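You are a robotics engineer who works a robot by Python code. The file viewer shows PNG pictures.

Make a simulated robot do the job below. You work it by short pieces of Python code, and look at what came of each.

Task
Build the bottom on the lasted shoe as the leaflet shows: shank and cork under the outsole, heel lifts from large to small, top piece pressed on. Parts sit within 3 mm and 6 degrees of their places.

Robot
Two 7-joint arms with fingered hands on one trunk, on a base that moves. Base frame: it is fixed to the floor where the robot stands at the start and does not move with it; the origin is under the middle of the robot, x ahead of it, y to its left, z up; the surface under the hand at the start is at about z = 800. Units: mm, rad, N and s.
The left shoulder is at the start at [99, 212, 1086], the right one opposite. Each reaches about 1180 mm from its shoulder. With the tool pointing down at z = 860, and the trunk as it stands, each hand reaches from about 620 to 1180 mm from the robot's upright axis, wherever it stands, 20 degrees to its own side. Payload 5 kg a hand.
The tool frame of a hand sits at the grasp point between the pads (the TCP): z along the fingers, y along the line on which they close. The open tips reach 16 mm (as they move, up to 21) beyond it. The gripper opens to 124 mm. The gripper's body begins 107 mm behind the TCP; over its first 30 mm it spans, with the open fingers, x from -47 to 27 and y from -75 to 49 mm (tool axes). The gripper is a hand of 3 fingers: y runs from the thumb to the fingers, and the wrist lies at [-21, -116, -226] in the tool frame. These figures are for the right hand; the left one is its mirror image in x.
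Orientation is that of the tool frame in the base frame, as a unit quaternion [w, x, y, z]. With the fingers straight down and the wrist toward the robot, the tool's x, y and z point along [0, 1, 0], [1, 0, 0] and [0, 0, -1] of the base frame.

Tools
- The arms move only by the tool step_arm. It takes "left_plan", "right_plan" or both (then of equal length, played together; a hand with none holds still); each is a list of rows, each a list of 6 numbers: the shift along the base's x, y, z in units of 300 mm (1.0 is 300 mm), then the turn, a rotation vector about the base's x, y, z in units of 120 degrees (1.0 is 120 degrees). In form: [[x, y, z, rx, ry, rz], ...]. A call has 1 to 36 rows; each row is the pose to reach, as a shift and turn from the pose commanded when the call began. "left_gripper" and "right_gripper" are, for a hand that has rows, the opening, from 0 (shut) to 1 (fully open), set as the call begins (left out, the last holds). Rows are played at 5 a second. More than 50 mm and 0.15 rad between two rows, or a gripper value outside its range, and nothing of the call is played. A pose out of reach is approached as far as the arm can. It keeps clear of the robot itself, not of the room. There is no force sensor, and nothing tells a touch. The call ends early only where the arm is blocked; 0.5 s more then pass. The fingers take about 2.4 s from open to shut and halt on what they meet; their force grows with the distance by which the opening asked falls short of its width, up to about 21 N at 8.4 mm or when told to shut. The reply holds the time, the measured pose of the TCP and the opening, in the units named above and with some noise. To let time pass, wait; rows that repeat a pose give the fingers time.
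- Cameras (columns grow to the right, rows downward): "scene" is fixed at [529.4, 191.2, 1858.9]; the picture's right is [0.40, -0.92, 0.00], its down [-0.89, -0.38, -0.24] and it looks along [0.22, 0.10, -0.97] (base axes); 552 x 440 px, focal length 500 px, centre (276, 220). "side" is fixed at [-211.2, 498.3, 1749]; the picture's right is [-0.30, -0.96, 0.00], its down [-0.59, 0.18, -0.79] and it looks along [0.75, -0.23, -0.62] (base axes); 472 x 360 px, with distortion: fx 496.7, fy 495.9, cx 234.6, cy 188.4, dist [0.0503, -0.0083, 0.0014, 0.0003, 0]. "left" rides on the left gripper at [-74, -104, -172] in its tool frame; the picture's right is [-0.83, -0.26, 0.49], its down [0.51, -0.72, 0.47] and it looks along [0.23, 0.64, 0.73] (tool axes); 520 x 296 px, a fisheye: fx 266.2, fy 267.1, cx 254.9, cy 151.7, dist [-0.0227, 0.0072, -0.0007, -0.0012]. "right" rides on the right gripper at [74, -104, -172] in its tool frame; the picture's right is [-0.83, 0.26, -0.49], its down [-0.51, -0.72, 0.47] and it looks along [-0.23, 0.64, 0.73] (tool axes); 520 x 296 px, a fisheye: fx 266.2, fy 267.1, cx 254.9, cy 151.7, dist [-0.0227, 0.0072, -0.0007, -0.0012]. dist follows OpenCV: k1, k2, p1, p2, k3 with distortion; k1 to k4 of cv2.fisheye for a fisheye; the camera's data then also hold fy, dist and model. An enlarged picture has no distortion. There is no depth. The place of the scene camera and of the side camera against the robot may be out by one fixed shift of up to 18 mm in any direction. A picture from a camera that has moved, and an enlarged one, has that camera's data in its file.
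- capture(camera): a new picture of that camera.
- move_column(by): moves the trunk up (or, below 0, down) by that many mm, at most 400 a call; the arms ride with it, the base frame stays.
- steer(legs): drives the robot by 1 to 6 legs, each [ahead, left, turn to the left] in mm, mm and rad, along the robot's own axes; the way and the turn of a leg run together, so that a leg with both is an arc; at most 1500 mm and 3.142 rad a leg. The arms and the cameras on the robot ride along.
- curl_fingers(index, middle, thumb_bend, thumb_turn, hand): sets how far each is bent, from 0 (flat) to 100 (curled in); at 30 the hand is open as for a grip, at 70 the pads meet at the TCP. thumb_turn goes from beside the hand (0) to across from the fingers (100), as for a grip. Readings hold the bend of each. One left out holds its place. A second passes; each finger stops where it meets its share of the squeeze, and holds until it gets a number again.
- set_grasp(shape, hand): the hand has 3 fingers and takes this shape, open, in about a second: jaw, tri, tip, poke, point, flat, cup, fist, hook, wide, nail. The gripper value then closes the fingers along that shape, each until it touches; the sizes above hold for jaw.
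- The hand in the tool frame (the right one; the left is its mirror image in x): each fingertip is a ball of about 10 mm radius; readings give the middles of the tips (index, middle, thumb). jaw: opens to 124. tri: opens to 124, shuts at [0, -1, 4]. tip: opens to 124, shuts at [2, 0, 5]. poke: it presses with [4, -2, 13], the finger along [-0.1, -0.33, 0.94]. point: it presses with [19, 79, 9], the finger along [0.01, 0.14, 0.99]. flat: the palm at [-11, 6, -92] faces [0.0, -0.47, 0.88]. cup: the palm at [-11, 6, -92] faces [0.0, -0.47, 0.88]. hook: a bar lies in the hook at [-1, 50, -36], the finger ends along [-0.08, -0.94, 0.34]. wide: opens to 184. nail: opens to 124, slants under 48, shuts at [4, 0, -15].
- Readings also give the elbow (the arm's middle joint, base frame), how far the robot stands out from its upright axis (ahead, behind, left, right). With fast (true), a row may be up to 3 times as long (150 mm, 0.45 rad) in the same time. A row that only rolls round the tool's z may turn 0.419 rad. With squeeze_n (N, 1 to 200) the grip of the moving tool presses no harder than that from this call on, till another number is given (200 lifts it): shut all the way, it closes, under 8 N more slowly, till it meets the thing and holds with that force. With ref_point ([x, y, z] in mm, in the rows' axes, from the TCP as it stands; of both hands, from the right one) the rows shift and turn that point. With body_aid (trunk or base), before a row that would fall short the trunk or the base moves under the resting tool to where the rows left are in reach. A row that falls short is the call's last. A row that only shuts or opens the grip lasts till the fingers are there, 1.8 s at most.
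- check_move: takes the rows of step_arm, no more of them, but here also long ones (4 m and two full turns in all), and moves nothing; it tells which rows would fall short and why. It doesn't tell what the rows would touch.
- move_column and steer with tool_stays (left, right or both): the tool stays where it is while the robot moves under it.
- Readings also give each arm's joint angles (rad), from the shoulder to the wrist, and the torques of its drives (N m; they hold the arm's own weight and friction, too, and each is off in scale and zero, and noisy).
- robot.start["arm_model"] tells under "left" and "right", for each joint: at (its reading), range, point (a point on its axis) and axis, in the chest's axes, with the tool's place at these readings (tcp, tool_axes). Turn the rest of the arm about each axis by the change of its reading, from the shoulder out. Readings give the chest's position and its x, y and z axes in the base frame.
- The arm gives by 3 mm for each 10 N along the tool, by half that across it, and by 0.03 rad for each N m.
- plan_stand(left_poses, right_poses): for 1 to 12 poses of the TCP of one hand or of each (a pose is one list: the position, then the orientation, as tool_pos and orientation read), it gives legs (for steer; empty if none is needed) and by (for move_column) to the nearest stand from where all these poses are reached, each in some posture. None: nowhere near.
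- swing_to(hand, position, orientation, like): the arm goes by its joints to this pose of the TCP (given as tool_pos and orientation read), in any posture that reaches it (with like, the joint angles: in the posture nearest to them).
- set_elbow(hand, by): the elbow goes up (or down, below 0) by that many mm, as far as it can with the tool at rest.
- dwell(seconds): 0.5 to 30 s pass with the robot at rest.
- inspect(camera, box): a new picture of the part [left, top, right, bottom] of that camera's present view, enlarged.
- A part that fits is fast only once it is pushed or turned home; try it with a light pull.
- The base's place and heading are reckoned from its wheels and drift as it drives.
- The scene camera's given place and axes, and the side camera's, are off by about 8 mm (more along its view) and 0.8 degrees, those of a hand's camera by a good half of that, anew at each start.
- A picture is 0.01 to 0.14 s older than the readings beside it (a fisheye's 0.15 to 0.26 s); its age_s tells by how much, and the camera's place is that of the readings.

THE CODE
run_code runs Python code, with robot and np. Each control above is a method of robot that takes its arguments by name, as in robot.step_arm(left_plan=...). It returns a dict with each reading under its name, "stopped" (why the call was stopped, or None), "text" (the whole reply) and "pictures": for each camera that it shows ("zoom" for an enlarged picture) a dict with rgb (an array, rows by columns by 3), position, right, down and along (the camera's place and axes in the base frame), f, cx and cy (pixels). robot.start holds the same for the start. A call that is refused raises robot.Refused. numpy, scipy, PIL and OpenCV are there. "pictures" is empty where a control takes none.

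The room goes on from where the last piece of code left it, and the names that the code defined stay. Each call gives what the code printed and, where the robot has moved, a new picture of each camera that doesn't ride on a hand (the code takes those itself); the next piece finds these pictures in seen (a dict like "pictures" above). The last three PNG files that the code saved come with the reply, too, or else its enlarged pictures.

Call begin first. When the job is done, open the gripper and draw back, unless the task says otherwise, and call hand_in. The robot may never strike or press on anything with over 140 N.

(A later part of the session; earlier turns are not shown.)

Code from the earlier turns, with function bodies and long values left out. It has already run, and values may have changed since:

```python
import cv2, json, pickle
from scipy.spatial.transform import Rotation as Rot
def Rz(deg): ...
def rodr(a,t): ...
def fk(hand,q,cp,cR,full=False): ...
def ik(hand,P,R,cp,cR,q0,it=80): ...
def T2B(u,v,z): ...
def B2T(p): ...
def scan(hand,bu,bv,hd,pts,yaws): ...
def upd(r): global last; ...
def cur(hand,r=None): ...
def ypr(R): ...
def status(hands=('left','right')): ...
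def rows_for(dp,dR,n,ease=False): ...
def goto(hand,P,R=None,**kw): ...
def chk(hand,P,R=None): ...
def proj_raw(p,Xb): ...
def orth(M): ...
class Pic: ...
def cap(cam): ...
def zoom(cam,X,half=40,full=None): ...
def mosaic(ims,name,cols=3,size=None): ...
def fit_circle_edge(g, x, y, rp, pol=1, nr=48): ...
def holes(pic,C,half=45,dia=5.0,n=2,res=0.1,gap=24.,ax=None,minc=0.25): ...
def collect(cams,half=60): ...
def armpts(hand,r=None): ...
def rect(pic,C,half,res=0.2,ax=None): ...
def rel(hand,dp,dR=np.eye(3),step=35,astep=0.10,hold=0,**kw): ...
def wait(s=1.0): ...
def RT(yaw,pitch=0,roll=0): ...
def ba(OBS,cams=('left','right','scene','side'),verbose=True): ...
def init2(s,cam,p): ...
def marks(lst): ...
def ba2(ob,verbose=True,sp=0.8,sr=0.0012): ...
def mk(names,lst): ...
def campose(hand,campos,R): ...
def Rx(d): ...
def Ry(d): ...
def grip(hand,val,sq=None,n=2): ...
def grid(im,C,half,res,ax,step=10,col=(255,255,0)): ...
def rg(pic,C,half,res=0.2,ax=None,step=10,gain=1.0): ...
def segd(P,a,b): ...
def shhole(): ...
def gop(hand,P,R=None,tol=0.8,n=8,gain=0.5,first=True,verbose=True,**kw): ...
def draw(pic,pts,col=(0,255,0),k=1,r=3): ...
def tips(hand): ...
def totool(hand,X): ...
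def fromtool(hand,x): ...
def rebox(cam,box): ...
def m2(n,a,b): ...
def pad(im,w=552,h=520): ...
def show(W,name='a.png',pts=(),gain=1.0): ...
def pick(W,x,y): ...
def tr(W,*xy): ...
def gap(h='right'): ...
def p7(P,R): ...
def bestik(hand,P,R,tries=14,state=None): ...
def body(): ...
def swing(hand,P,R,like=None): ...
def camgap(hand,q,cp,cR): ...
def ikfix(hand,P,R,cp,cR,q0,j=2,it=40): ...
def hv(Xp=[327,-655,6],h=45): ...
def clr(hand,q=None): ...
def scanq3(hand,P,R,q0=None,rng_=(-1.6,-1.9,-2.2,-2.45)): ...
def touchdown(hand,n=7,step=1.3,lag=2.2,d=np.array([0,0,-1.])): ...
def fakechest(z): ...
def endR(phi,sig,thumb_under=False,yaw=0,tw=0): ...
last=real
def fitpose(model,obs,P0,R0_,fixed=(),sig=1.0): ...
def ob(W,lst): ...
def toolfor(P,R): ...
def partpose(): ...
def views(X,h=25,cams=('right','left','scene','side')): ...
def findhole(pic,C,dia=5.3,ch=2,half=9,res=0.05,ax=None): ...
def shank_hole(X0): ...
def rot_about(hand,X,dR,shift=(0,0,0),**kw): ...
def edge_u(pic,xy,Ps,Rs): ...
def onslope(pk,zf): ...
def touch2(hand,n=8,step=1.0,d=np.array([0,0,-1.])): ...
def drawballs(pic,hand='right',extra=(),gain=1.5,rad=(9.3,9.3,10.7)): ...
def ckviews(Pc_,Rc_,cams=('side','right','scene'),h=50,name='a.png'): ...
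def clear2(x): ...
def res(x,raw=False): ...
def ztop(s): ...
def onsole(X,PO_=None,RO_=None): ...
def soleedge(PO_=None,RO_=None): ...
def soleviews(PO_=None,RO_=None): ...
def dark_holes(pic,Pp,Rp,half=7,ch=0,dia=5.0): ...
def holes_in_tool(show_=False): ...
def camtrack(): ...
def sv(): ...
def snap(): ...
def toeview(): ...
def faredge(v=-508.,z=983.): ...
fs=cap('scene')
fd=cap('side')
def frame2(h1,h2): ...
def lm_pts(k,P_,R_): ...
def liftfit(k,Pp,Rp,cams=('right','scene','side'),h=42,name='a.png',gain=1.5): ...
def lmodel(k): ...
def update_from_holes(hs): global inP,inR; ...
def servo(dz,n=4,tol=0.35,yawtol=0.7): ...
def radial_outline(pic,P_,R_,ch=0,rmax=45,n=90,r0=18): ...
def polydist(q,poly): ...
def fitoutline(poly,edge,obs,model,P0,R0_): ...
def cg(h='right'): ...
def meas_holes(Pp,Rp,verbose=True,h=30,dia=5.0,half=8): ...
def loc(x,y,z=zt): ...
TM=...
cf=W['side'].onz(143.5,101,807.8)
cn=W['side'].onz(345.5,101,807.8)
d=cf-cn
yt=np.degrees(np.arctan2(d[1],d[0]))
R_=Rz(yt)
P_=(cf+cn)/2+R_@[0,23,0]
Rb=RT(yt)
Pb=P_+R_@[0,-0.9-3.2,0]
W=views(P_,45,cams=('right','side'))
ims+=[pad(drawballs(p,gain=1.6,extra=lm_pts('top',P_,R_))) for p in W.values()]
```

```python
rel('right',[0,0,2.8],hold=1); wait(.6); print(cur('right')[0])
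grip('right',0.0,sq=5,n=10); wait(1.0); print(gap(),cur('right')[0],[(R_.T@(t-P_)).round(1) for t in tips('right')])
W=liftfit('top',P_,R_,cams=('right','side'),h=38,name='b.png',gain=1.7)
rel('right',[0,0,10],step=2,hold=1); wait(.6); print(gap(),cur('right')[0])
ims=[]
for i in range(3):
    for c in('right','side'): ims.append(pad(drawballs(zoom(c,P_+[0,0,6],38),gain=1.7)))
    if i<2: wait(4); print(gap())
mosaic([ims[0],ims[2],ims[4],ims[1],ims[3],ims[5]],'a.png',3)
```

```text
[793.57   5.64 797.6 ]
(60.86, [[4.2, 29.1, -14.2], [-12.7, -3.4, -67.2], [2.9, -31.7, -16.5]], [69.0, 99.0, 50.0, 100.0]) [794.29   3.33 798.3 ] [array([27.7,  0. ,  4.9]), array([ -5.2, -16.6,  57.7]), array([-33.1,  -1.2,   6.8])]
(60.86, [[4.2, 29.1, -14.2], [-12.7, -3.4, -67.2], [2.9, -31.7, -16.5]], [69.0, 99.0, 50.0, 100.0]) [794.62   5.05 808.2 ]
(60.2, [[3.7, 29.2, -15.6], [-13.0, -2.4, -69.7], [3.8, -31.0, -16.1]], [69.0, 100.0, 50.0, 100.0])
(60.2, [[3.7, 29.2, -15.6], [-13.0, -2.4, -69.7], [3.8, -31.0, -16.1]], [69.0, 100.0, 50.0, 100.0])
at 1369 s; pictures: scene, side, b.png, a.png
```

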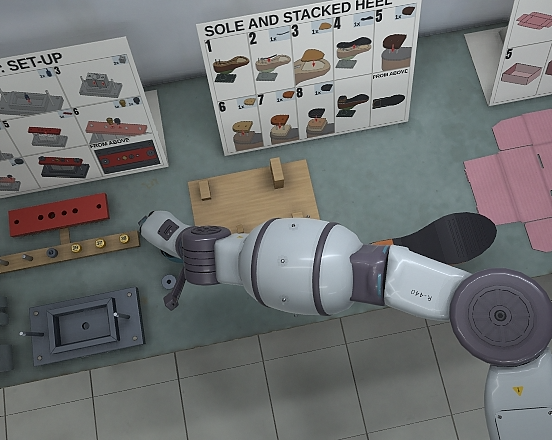

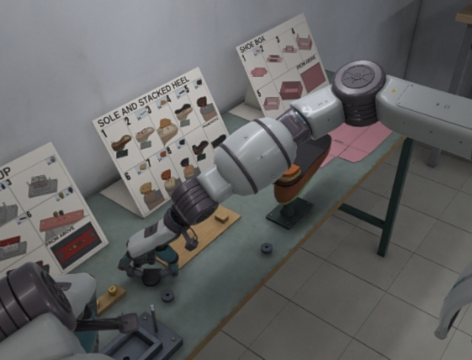

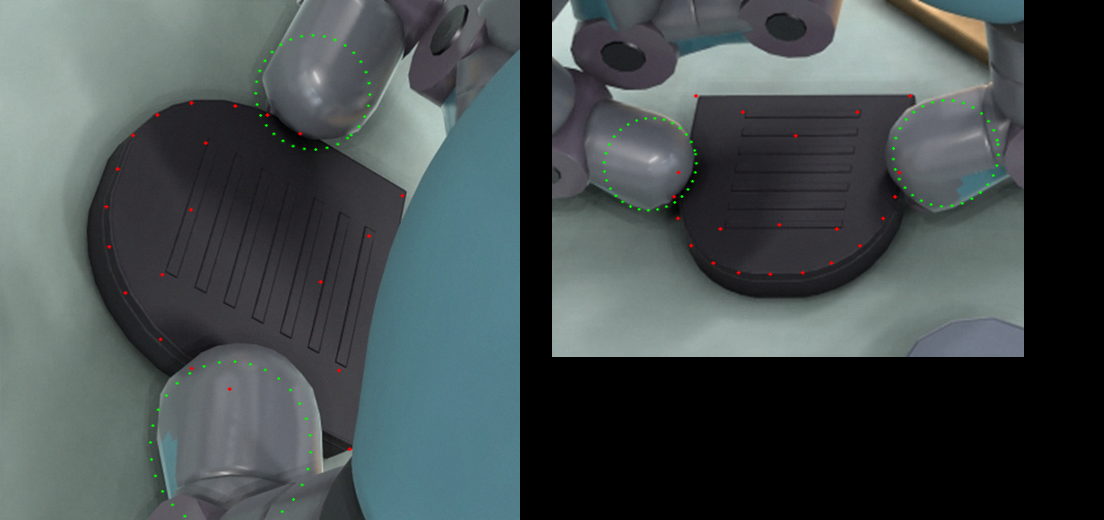

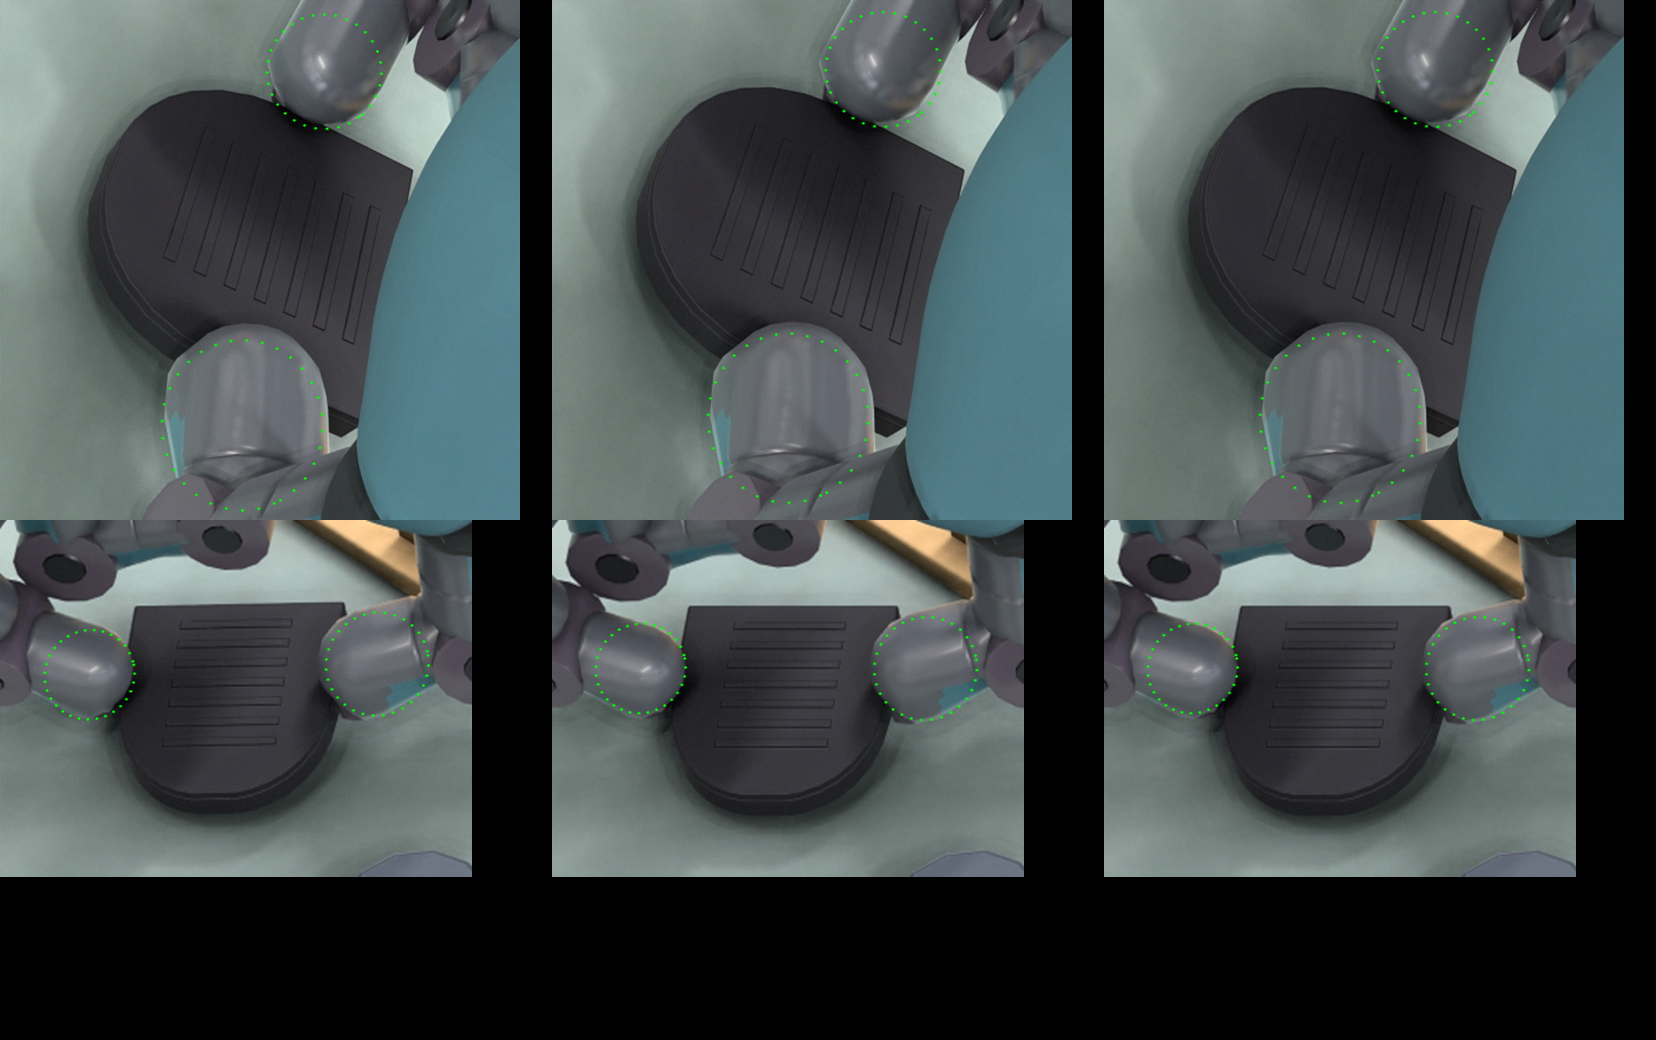

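```python
Pt_,Rt_=cur('right'); inP=Rt_.T@(P_+[0,0,9]-Pt_); inR=Rt_.T@R_
BX=None
def handshot():
    global BX
    f=cap('right')
    if BX is None:
        c=f.proj(partpose()[0]); BX=[int(c[0]-45),int(c[1]-45),int(c[0]+45),int(min(296,c[1]+45))]
    return rebox('right',BX)
def shift(a,b):
    A=cv2.cvtColor(a.rgb,cv2.COLOR_RGB2GRAY).astype(np.float32);B=cv2.cvtColor(b.rgb,cv2.COLOR_RGB2GRAY).astype(np.float32)
    return A,B
s0=handshot(); ims=[pad(np.clip(s0.rgb*1.8,0,255).astype(np.uint8))]
wait(12); print(gap()); ims.append(pad(np.clip(handshot().rgb*1.8,0,255).astype(np.uint8)))
for k in range(2):
    rel('right',[0,0,25],step=20); rel('right',[15,10,0],Rz(-10),step=20,astep=.06); rel('right',[-15,-10,-25],Rz(10),step=20,astep=.06)
wait(1); print(gap()); ims.append(pad(np.clip(handshot().rgb*1.8,0,255).astype(np.uint8)))
ims.append(pad(drawballs(zoom('side',partpose()[0],38),gain=1.7)))
mosaic(ims,'a.png',3)
```

```text
(59.71, [[3.7, 29.2, -15.6], [-13.0, -2.4, -69.7], [3.1, -30.5, -16.6]], [69.0, 100.0, 50.0, 100.0])
(59.71, [[3.7, 29.2, -15.6], [-13.0, -2.4, -69.7], [3.1, -30.5, -16.6]], [69.0, 100.0, 50.0, 100.0])
at 1388 s; pictures: scene, side, a.png
```

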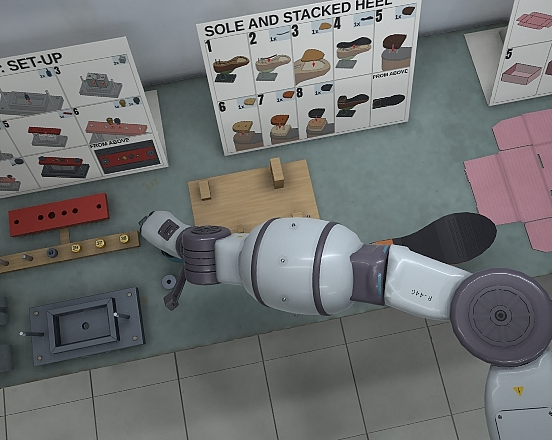

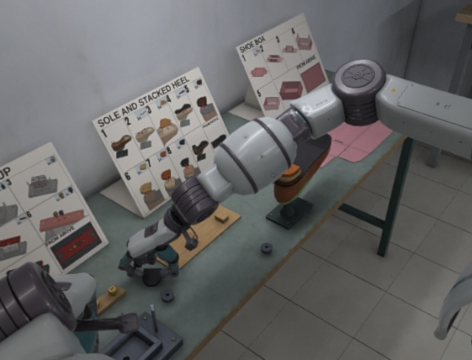

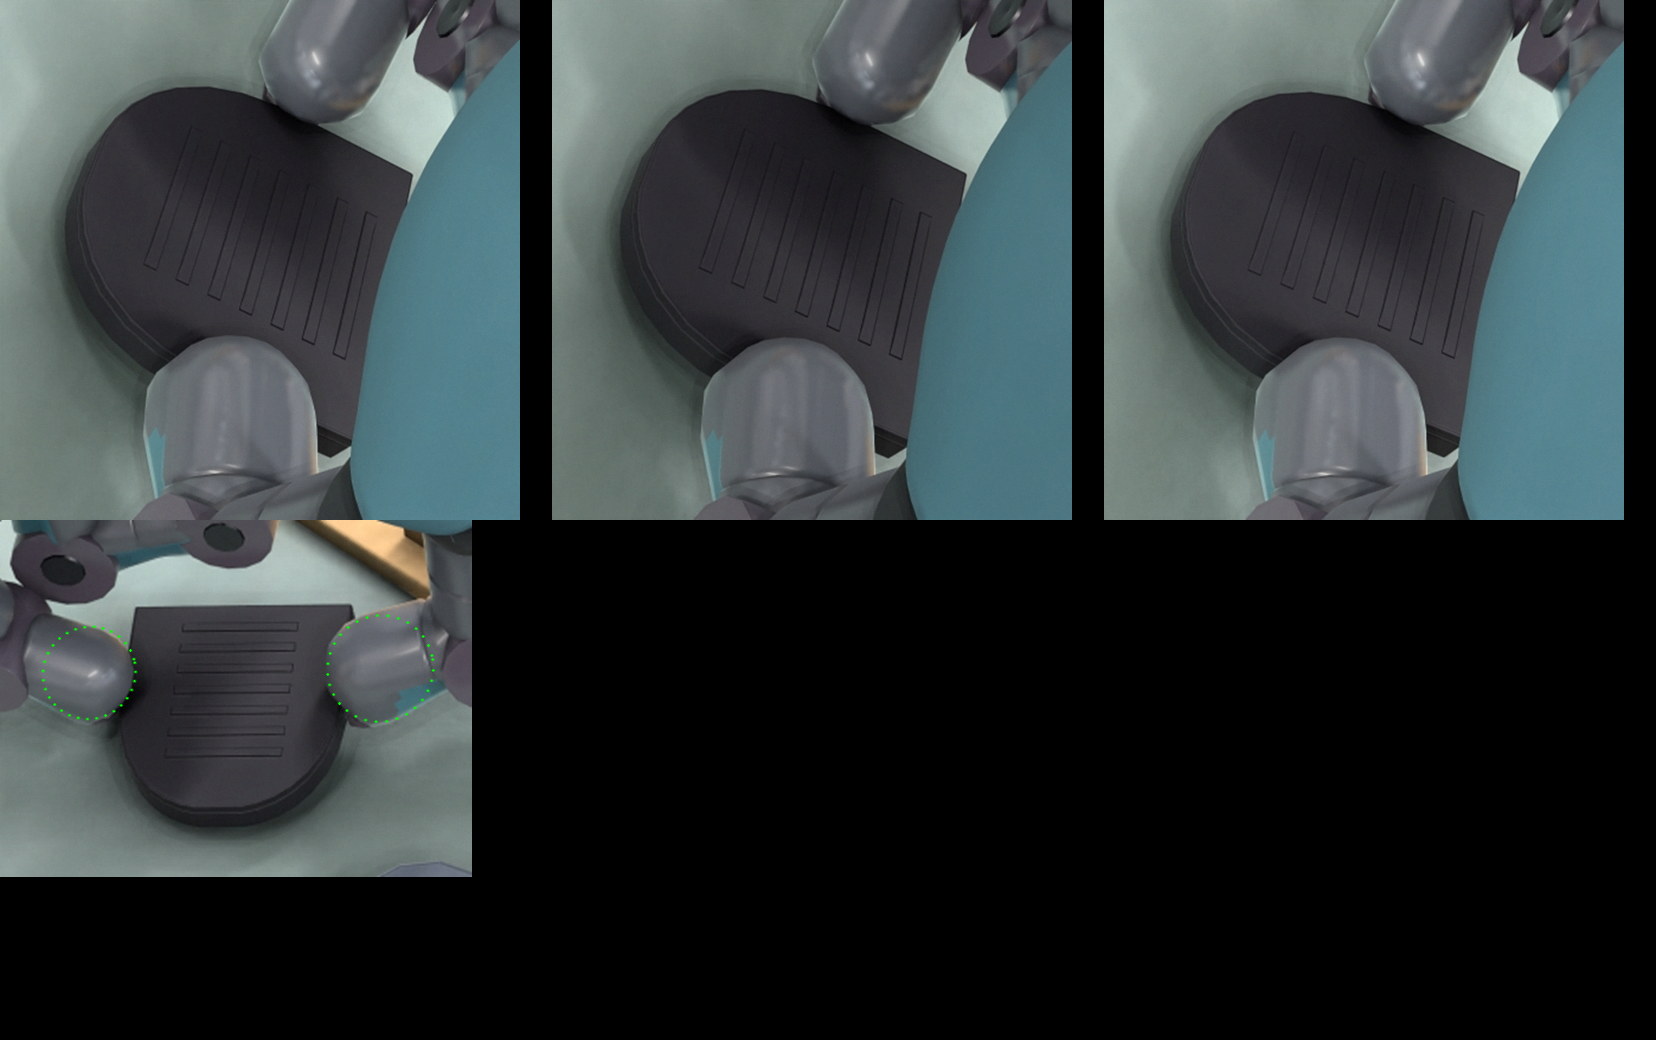

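```python
W={'s':zoom('side',[790,-66,815],35)}
r=zoom('right',[790,-66,815],35)
if r is not None: W['r']=r
show(W,gain=1.3)
```

```text
at 1388 s; pictures: a.png
```

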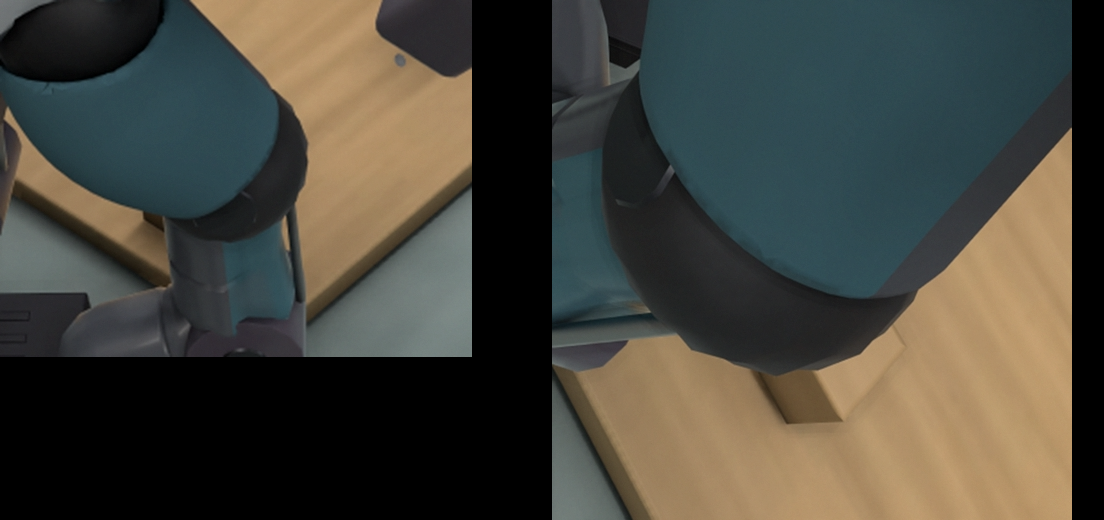

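```python
def crop(p,X,h=16,k=16):
    c=p.proj(X); x0,y0=int(c[0])-h,int(c[1])-h
    return cv2.resize(p.rgb[y0:y0+2*h,x0:x0+2*h],None,fx=k,fy=k,interpolation=cv2.INTER_CUBIC),(x0,y0)
a,oa=crop(fs,[785,-66,815]); b,ob_=crop(fd,[785,-66,815])
mosaic([a,b],'a.png',2); print(oa,ob_)
print(W['r'].onz(788-552,423,807),W['r'].onz(843-552,421,821),W['r'].onz(905-552,346,821))
```

```text
(191, 226) (158, 243)
[787.47 -75.97 807.  ] [785.62 -74.86 821.  ] [801.19 -74.8  821.  ]
at 1388 s; pictures: a.png
```

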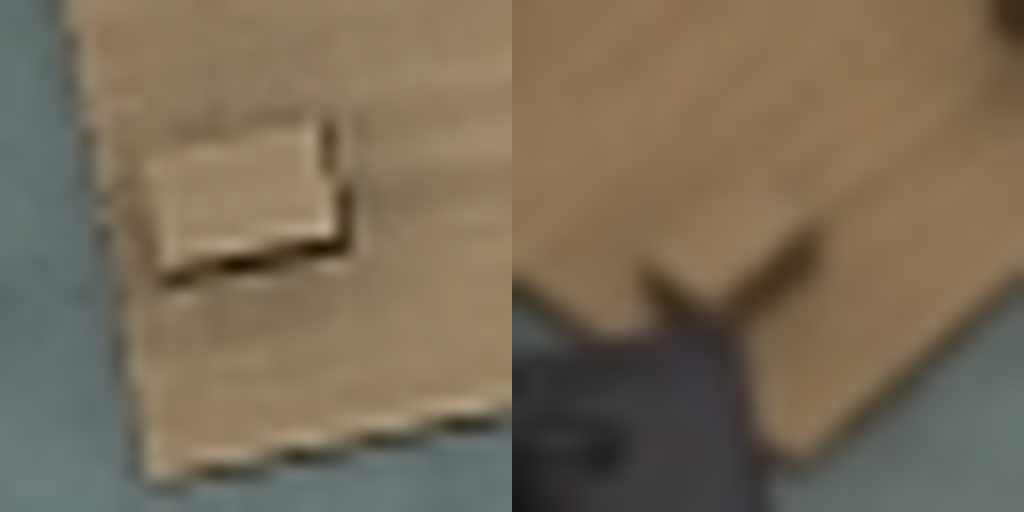

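```python
for z in (817,819.5,822):
    print(z,[fs.onz(191+x/16,226+y/16,z).round(1)[:2] for x,y in [(142,157),(322,120),(337,232),(160,268)]],[fd.onz(158+(x-512)/16,243+y/16,z).round(1)[:2] for x,y in [(642,258),(812,220),(718,300)]])
print([W['r'].onz(843-552,421,z).round(1) for z in (817,819.5,822)])
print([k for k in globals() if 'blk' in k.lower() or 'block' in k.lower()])
```

```text
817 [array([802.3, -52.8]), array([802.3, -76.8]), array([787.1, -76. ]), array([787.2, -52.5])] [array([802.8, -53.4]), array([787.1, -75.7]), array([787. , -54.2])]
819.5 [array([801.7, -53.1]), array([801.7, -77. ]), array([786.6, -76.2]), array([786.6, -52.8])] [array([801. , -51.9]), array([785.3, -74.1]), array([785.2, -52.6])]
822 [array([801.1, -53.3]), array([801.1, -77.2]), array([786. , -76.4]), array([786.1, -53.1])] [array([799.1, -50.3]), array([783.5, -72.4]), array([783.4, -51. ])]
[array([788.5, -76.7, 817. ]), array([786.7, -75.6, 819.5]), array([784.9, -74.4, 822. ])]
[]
at 1388 s; pictures: none, as the robot has not moved
```

```python
BLK=np.array([794.6,-64.5,817.3])
rel('right',[0,0,18],step=6)
Rq=Rz(20); Pq=BLK+Rq@[0,0.9,7.9+9]
Pt2,Rt2=toolfor(Pq,Rq); goto('right',Pt2,Rt2,step=10,astep=0.04)
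Pt2,Rt2=toolfor(Pq-[0,0,4.5],Rq); gop('right',Pt2,Rt2,n=2,step=3); print(gap(),clr('right'))
Pp,Rp=partpose(); W=liftfit('top',Pp,Rp,h=40,gain=1.7)
```

```text
it 1 err [ 0.78 -0.05 -1.5 ] [ 0.26 -0.45 -0.28]
(59.71, [[3.7, 29.2, -15.6], [-13.0, -2.4, -69.7], [3.1, -30.5, -16.6]], [69.0, 100.0, 50.0, 100.0]) {'fore': 80, 'drum': 171, 'hand': 185, 'cam': 220}
at 1395 s; pictures: scene, side, a.png
```

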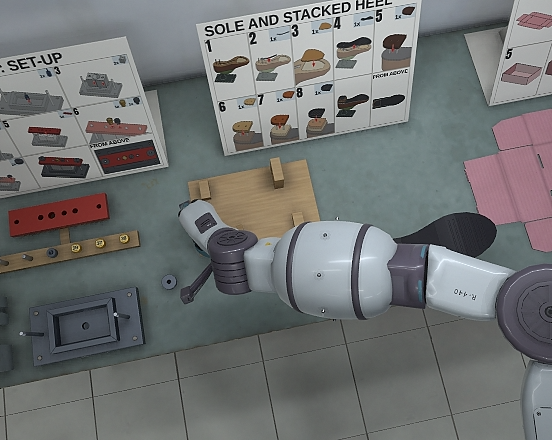

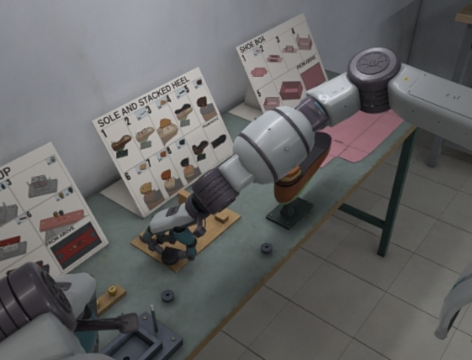

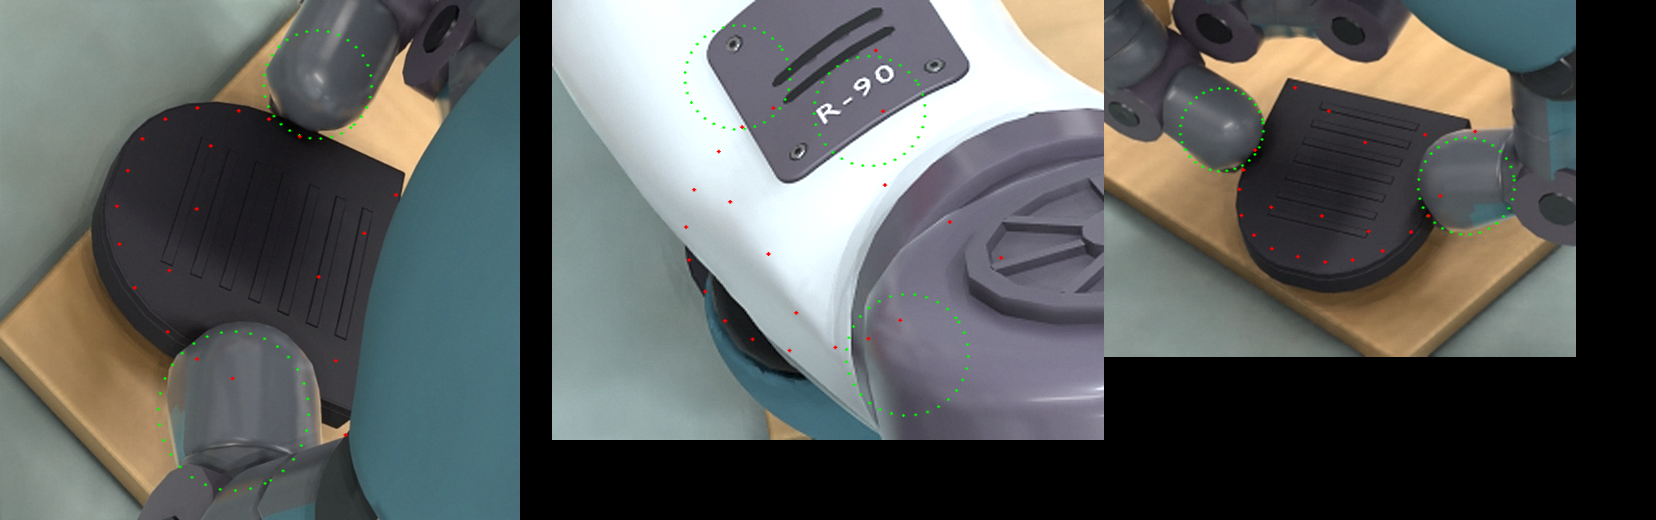

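```python
obs=ob(W,[('cf',404,173),('r7n',162,262),('r1n',349,335),('r1f',372,211),('cf',1289,79),('cn',1469,120),('r1f',1324,101),('r1n',1419,123),('r7f',1267,214),('r7n',1370,238)])
Pf,Rf=fitpose(TM,obs,Pp,Rp)
Pt_,Rt_=cur('right'); inP=Rt_.T@(Pf-Pt_); inR=Rt_.T@Rf
com=Pf+Rf@[0,-0.9,-7.9]; print(com-BLK)
e=BLK-com
rel('right',[e[0],e[1],e[2]+1.2],step=1.2,hold=1); wait(.6); print(gap(),partpose()[0]+partpose()[1]@[0,-0.9,-7.9]-BLK)
Pp,Rp=partpose(); W=liftfit('top',Pp,Rp,h=40,gain=1.7,cams=('right','side'))
```

```text
fit P [794.84 -62.81 828.64] yaw,pitch,roll [ 20.19   0.45 -10.43] maxres 0.62 {'right': array([-1.3, -0.7, -0.3])}
[ 0.98 -0.5   3.73]
(59.71, [[3.7, 29.2, -15.6], [-13.0, -2.4, -69.7], [3.1, -30.5, -16.6]], [69.0, 100.0, 50.0, 100.0]) [ 0.06 -0.96  3.13]
at 1397 s; pictures: scene, side, a.png
```

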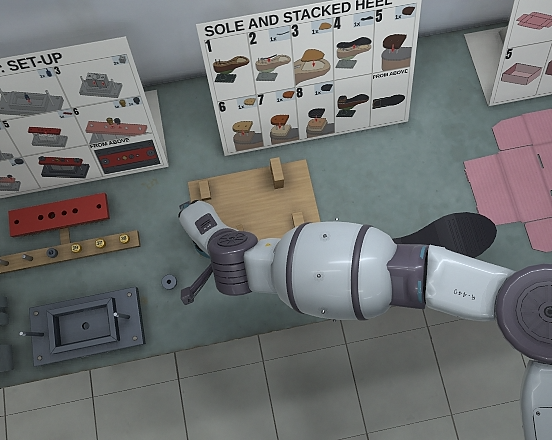

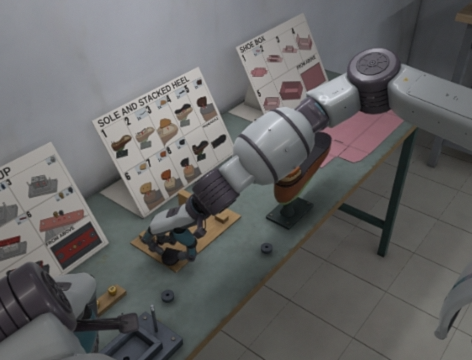

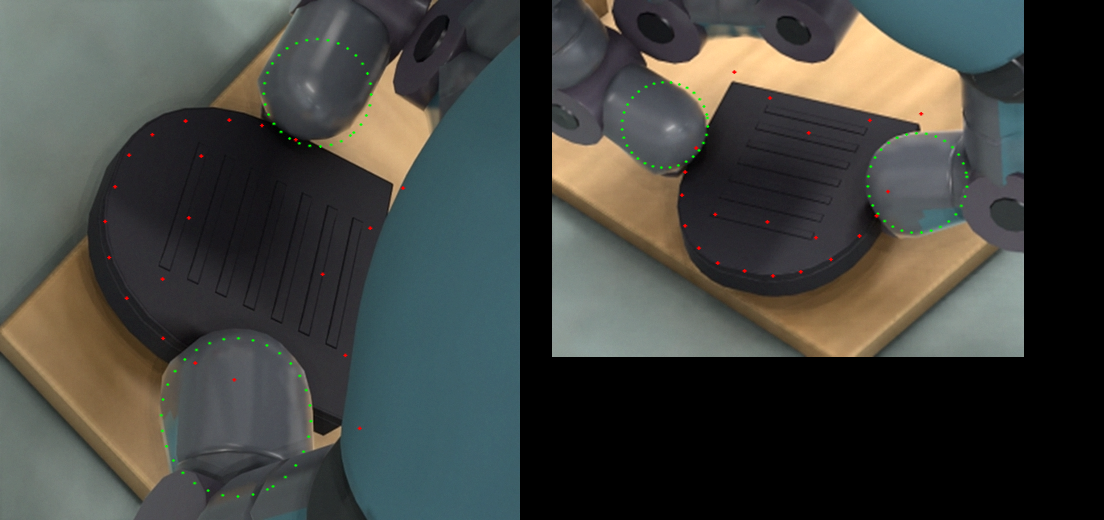

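```python
rel('right',[0,0,-1.8],step=1,hold=1); wait(.6)
ims=[pad(drawballs(zoom('side',Pp,40),gain=1.7))]
grip('right',48/124,n=5); wait(.5)
ims.append(pad(drawballs(zoom('side',Pp,40),gain=1.7)))
rel('right',[0,0,50],step=8); rel('right',[0,0,60],step=20); wait(.5)
mosaic(ims,'b.png',2)
upd(robot.set_grasp(shape='jaw',hand='right')); goto('right',[830,-170,1000],RT(20),right_gripper=0.45); wait(.5)
W=views(BLK+[0,0,8],38,cams=('side','scene','right')); show(W,gain=1.7)
```

```text
at 1407 s; pictures: scene, side, b.png, a.png
```

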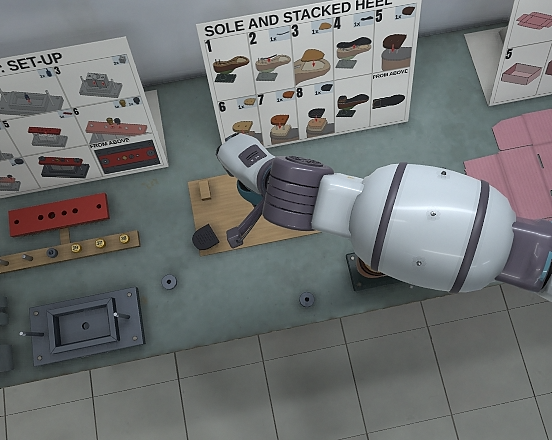

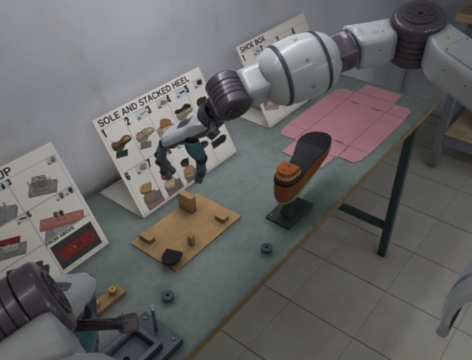

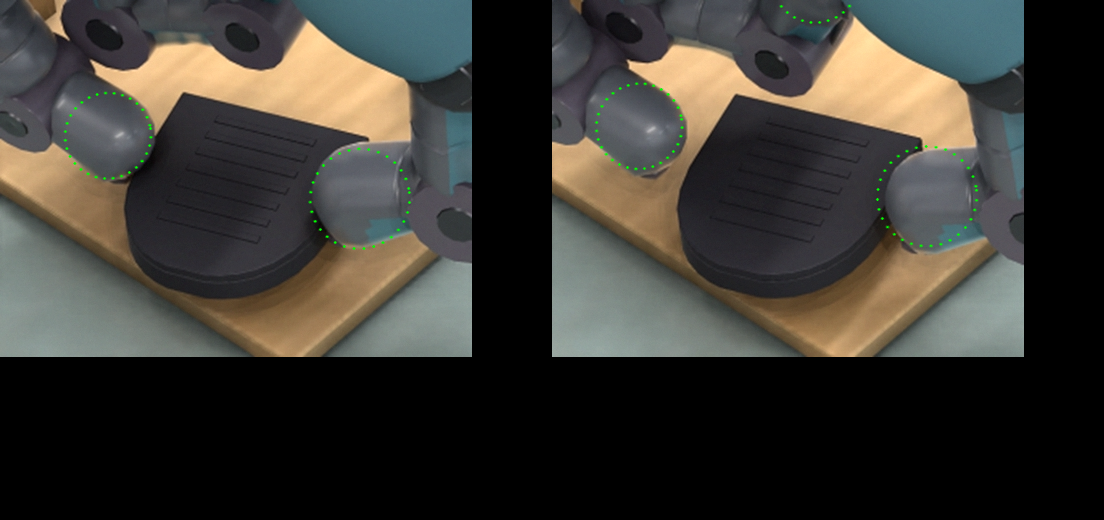

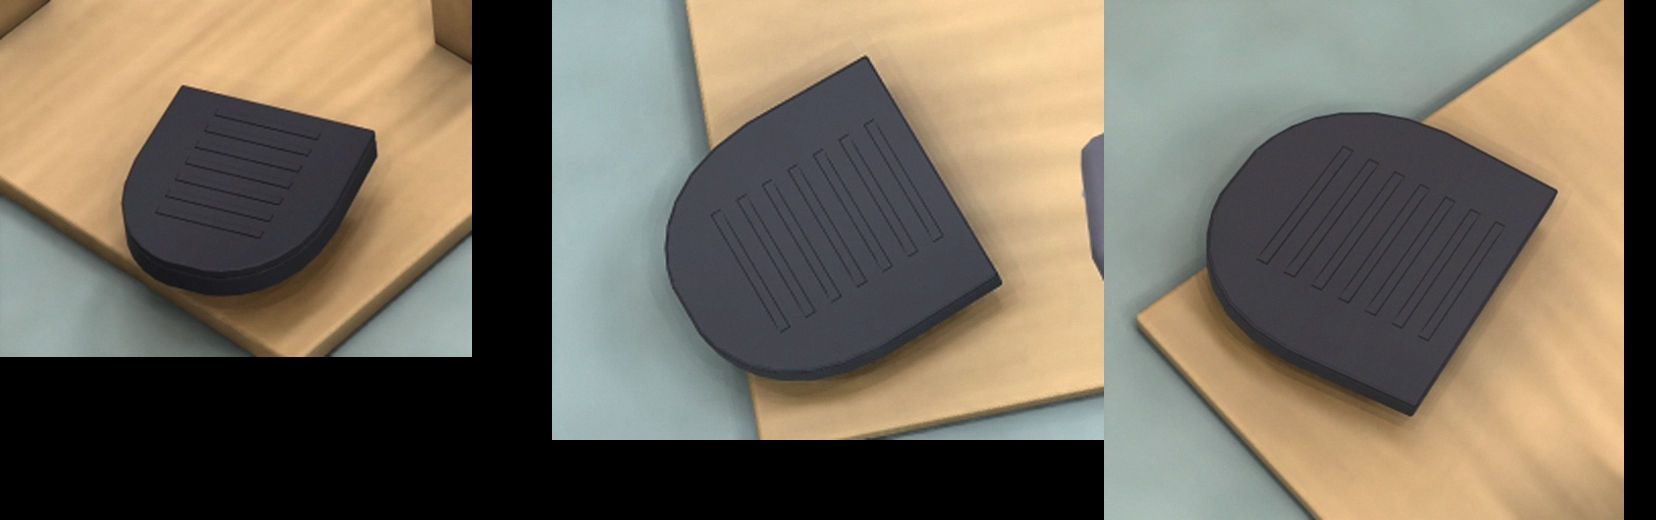

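```python
obs=ob(W,[('cf',182,86),('cn',374,131),('r1f',219,108),('r1n',320,133),('r7f',156,212),('r7n',260,238),
 ('cf',866,57),('cn',994,273),('r1f',873,119),('r1n',941,237),('r7f',711,215),('r7n',780,332),
 ('cf',1557,191),('cn',1412,404),('r1f',1504,226),('r1n',1430,341),('r7f',1342,147),('r7n',1258,260)])
P_,R_=fitpose(TM,obs,BLK+[0,0,8],Rz(20)); yt=Rot.from_matrix(R_).as_euler('ZYX',degrees=True)[0]; R_=Rz(yt)
Rb=RT(yt,-1.0,0); Pb=P_+R_@[1.0,-3.0,-3.5+4.3]; print(Pb)
goto('right',Pb+[0,0,80],Rb); print(clr('right'))
gop('right',Pb+[0,0,18],Rb,n=2,step=15)
gop('right',Pb,Rb,n=5,step=5,tol=0.7); print(clr('right'),gap())
W=views(P_,45,cams=('right','side'))
mosaic([pad(drawballs(p,gain=1.6,extra=lm_pts('top',P_,R_))) for p in W.values()],'a.png',3)
print([(R_.T@(t-P_)).round(1) for t in tips('right')])
```

```text
fit P [793.29 -61.78 825.93] yaw,pitch,roll [19.46  0.46 -0.53] maxres 0.55 {'right': array([ 0.2, -0.1,  0.3])}
[795.23 -64.28 826.73]
{'fore': 132, 'drum': 202, 'hand': 212, 'cam': 247}
it 1 err [-0.03 -0.27 -0.33] [-0.    0.33 -0.22]
it 1 err [-0.49  0.29 -0.43] [ 0.07 -0.34 -0.11]
{'fore': 83, 'drum': 174, 'hand': 188, 'cam': 223} (76.39, [[7.7, 37.1, 5.1], [-15.3, 37.5, 5.1], [1.2, -39.0, 3.6]], [52.0, 52.0, 51.0, 100.0])
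[array([37.9,  5.1, -3.9]), array([ 38.2, -17.9,  -3.8]), array([-38.3,  -1.3,  -4.1])]
at 1416 s; pictures: scene, side, a.png
```

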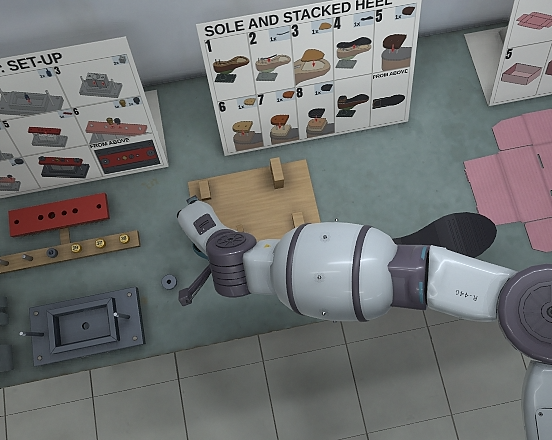

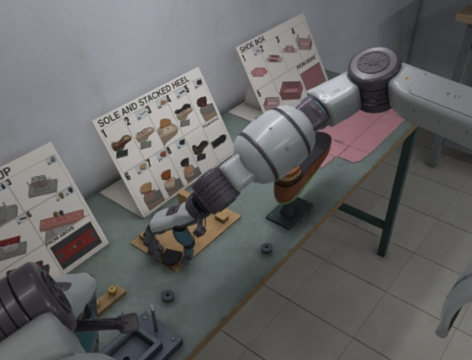

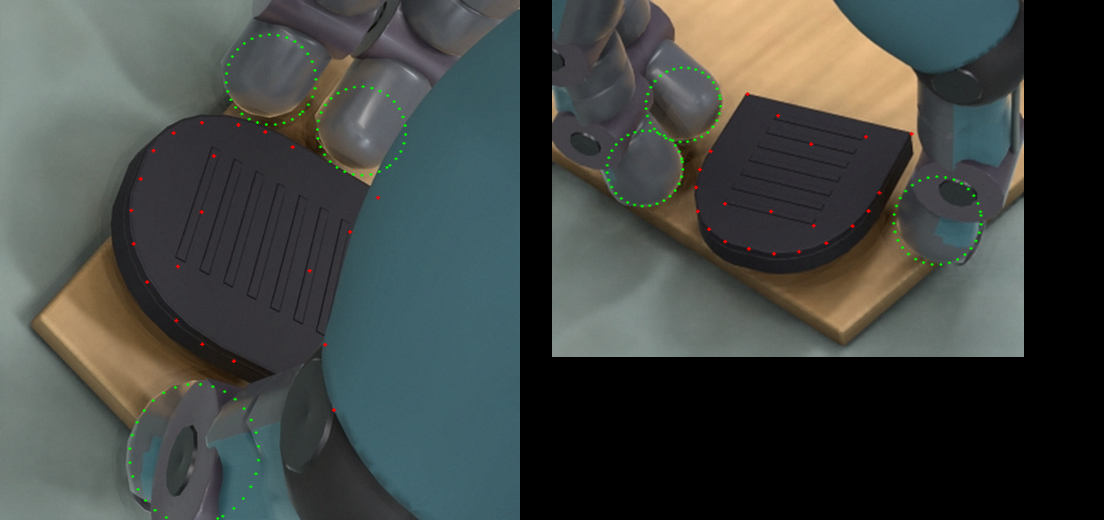

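```python
rel('right',R_@[0,-0.7,1.2],hold=1); wait(.6); print([(R_.T@(t-P_)).round(1) for t in tips('right')])
grip('right',0.0,sq=8,n=9); wait(.8); print(gap(),[(R_.T@(t-P_)).round(1) for t in tips('right')])
Pt_,Rt_=cur('right'); inP=Rt_.T@(P_-Pt_); inR=Rt_.T@R_
rel('right',[0,0,9],step=2,hold=1); wait(.6); print(gap())
BX=None
ims=[pad(np.clip(handshot().rgb*1.8,0,255).astype(np.uint8))]
wait(6); print(gap()); ims.append(pad(np.clip(handshot().rgb*1.8,0,255).astype(np.uint8)))
mosaic(ims,'b.png',2)
Pp,Rp=partpose(); W=liftfit('top',Pp,Rp,h=40,gain=1.7,cams=('right','side'))
```

```text
[array([36.7,  5.3, -3.4]), array([ 37. , -17.7,  -3.3]), array([-39.4,  -1. ,  -3.6])]
(62.81, [[8.5, 28.7, 5.6], [-16.2, 29.3, 4.9], [0.1, -33.5, 3.1]], [58.0, 58.0, 56.0, 100.0]) [array([28.3,  6.1, -4.2]), array([ 28.8, -18.6,  -3.4]), array([-34. ,  -2.1,  -3.1])]
(62.81, [[8.5, 28.7, 5.6], [-16.2, 29.3, 4.9], [0.1, -33.5, 3.1]], [58.0, 58.0, 56.0, 100.0])
(61.41, [[8.0, 28.9, 4.7], [-15.5, 28.8, 5.3], [-0.4, -31.9, 2.8]], [58.0, 57.0, 56.0, 100.0])
at 1428 s; pictures: scene, side, b.png, a.png
```

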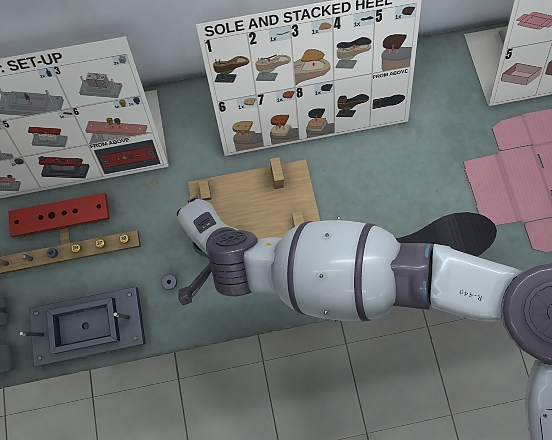

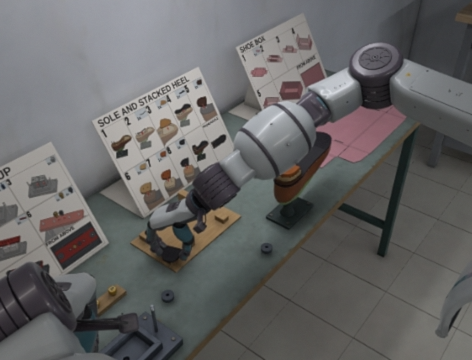

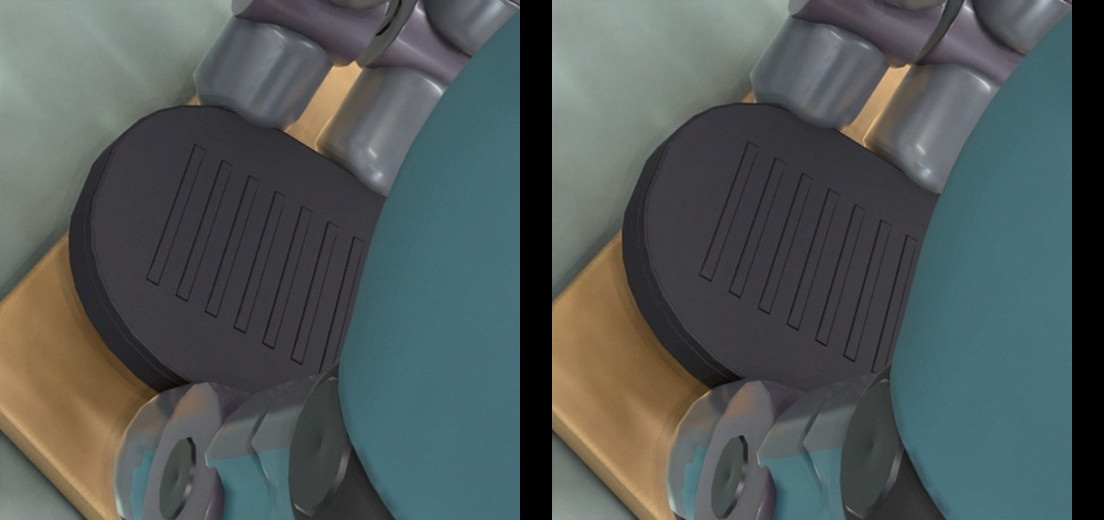

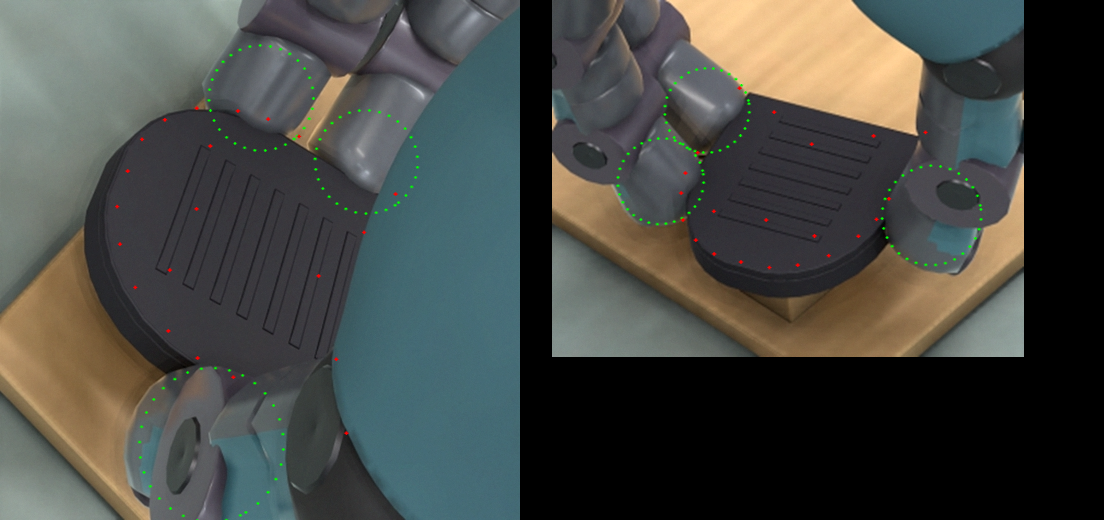

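```python
inP=inP+[0,-1.0,1.0]
rel('right',[0,0,60],step=12); goto('right',[760,-90,1060],RT(25),step=20); print(gap()[0],last['right_joint angles'])
for (yy,pp,rr) in ((30,0,70),(40,0,70),(20,0,75),(45,0,60)):
    Rv=RT(yy,pp,rr); o=fd.pose()[0]; dvec=o-np.array([760,-60,1080.]); dvec/=np.linalg.norm(dvec)
    print(yy,pp,rr,'cos',round(float(Rv[:,2]@dvec),2),chk('right',[760,-60,1080],Rv).split('\n')[0]); scanq3('right',[760,-60,1080],Rv,rng_=(-1.5,-1.9))
```

```text
62.0 [2.398, 0.415, -1.85, 1.698, 1.319, -0.972, 0.984]
30 0 70 cos 0.51 every row is in reach
True [ 1.92  0.58 -1.5   1.47  2.54 -0.58  0.17] elbow [ 462. -626. 1154.] {'fore': 75, 'drum': 125, 'hand': 148, 'cam': 183} 110
False [ 2.18  0.55 -1.9   1.45  2.86 -0.53 -0.26] elbow [ 471. -615. 1249.] {'fore': 102, 'drum': 128, 'hand': 143, 'cam': 178} 110
40 0 70 cos 0.53 every row is in reach
True [ 1.93  0.5  -1.5   1.31  2.67 -0.82  0.01] elbow [ 479. -594. 1156.] {'fore': 79, 'drum': 150, 'hand': 169, 'cam': 204} 110
False [ 2.16  0.47 -1.9   1.29  2.86 -0.79 -0.3 ] elbow [ 487. -583. 1245.] {'fore': 111, 'drum': 152, 'hand': 163, 'cam': 198} 110
20 0 75 cos 0.52 every row is in reach
True [ 1.88  0.64 -1.5   1.6   2.45 -0.34  0.33] elbow [ 445. -650. 1141.] {'fore': 56, 'drum': 90, 'hand': 121, 'cam': 156} 110
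False [ 2.16  0.6  -1.9   1.56  2.86 -0.33 -0.42] elbow [ 459. -638. 1240.] {'fore': 85, 'drum': 96, 'hand': 115, 'cam': 150} 110
45 0 60 cos 0.39 every row is in reach
True [ 1.98  0.46 -1.5   1.27  2.52 -0.92  0.01] elbow [ 489. -577. 1177.] {'fore': 109, 'drum': 188, 'hand': 200, 'cam': 235} 110
False [ 2.21  0.44 -1.9   1.26  2.86 -0.84 -0.26] elbow [ 492. -567. 1265.] {'fore': 142, 'drum': 186, 'hand': 197, 'cam': 232} 110
at 1432 s; pictures: scene, side
```

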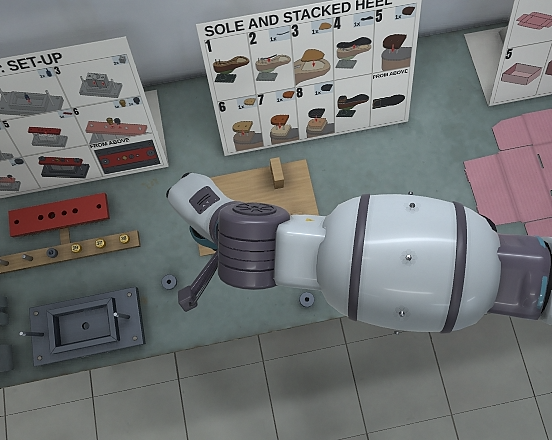

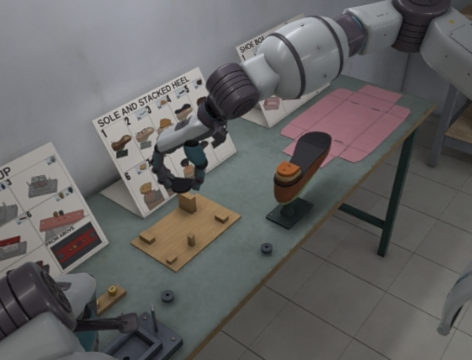

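```python
goto('right',[760,-60,1120],RT(40,0,0),step=20,astep=0.06)
goto('right',[760,-60,1120],RT(40,0,35),astep=0.05); print(last['right_joint angles'],clr('right'),gap()[0])
goto('right',[760,-60,1120],RT(40,0,70),astep=0.05); wait(.5); print(last['right_joint angles'],clr('right'),gap()[0])
Pp,Rp=partpose(); Pu=Pp-Rp[:,2]*7.9
W=views(Pu,35,cams=('side','left')); 
show(W,gain=2.5,pts=[Pu+Rp@[0,12,0],Pu+Rp@[0,-12,0]])
```

```text
[2.145, 0.489, -1.517, 1.45, 1.998, -0.885, 0.353] {'fore': 206, 'drum': 266, 'hand': 276, 'cam': 311} 61.32
[1.834, 0.482, -1.244, 1.316, 2.407, -0.918, 0.204] {'fore': 87, 'drum': 180, 'hand': 195, 'cam': 230} 61.17
at 1441 s; pictures: scene, side, a.png
```

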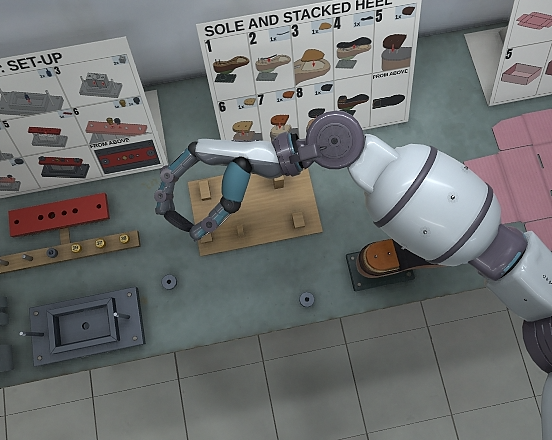

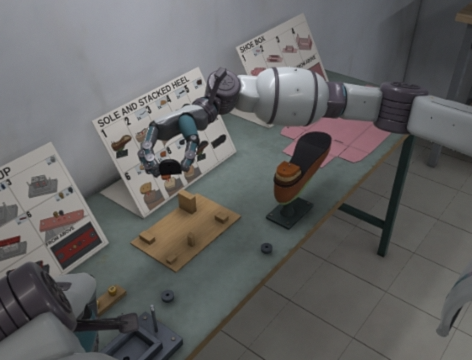

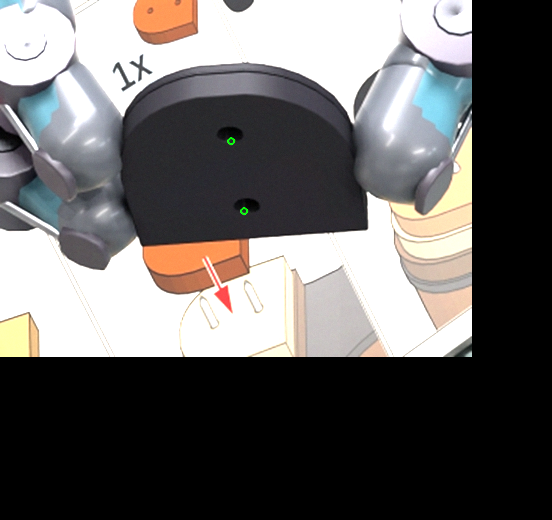

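```python
p=zoom('side',Pu,25)
im=np.clip((p.rgb.astype(float)/255)**0.6*255*2.2,0,255).astype(np.uint8)
mosaic([cv2.resize(im,None,fx=3,fy=3,interpolation=cv2.INTER_CUBIC)],'a.png',1)
```

```text
at 1441 s; pictures: a.png
```

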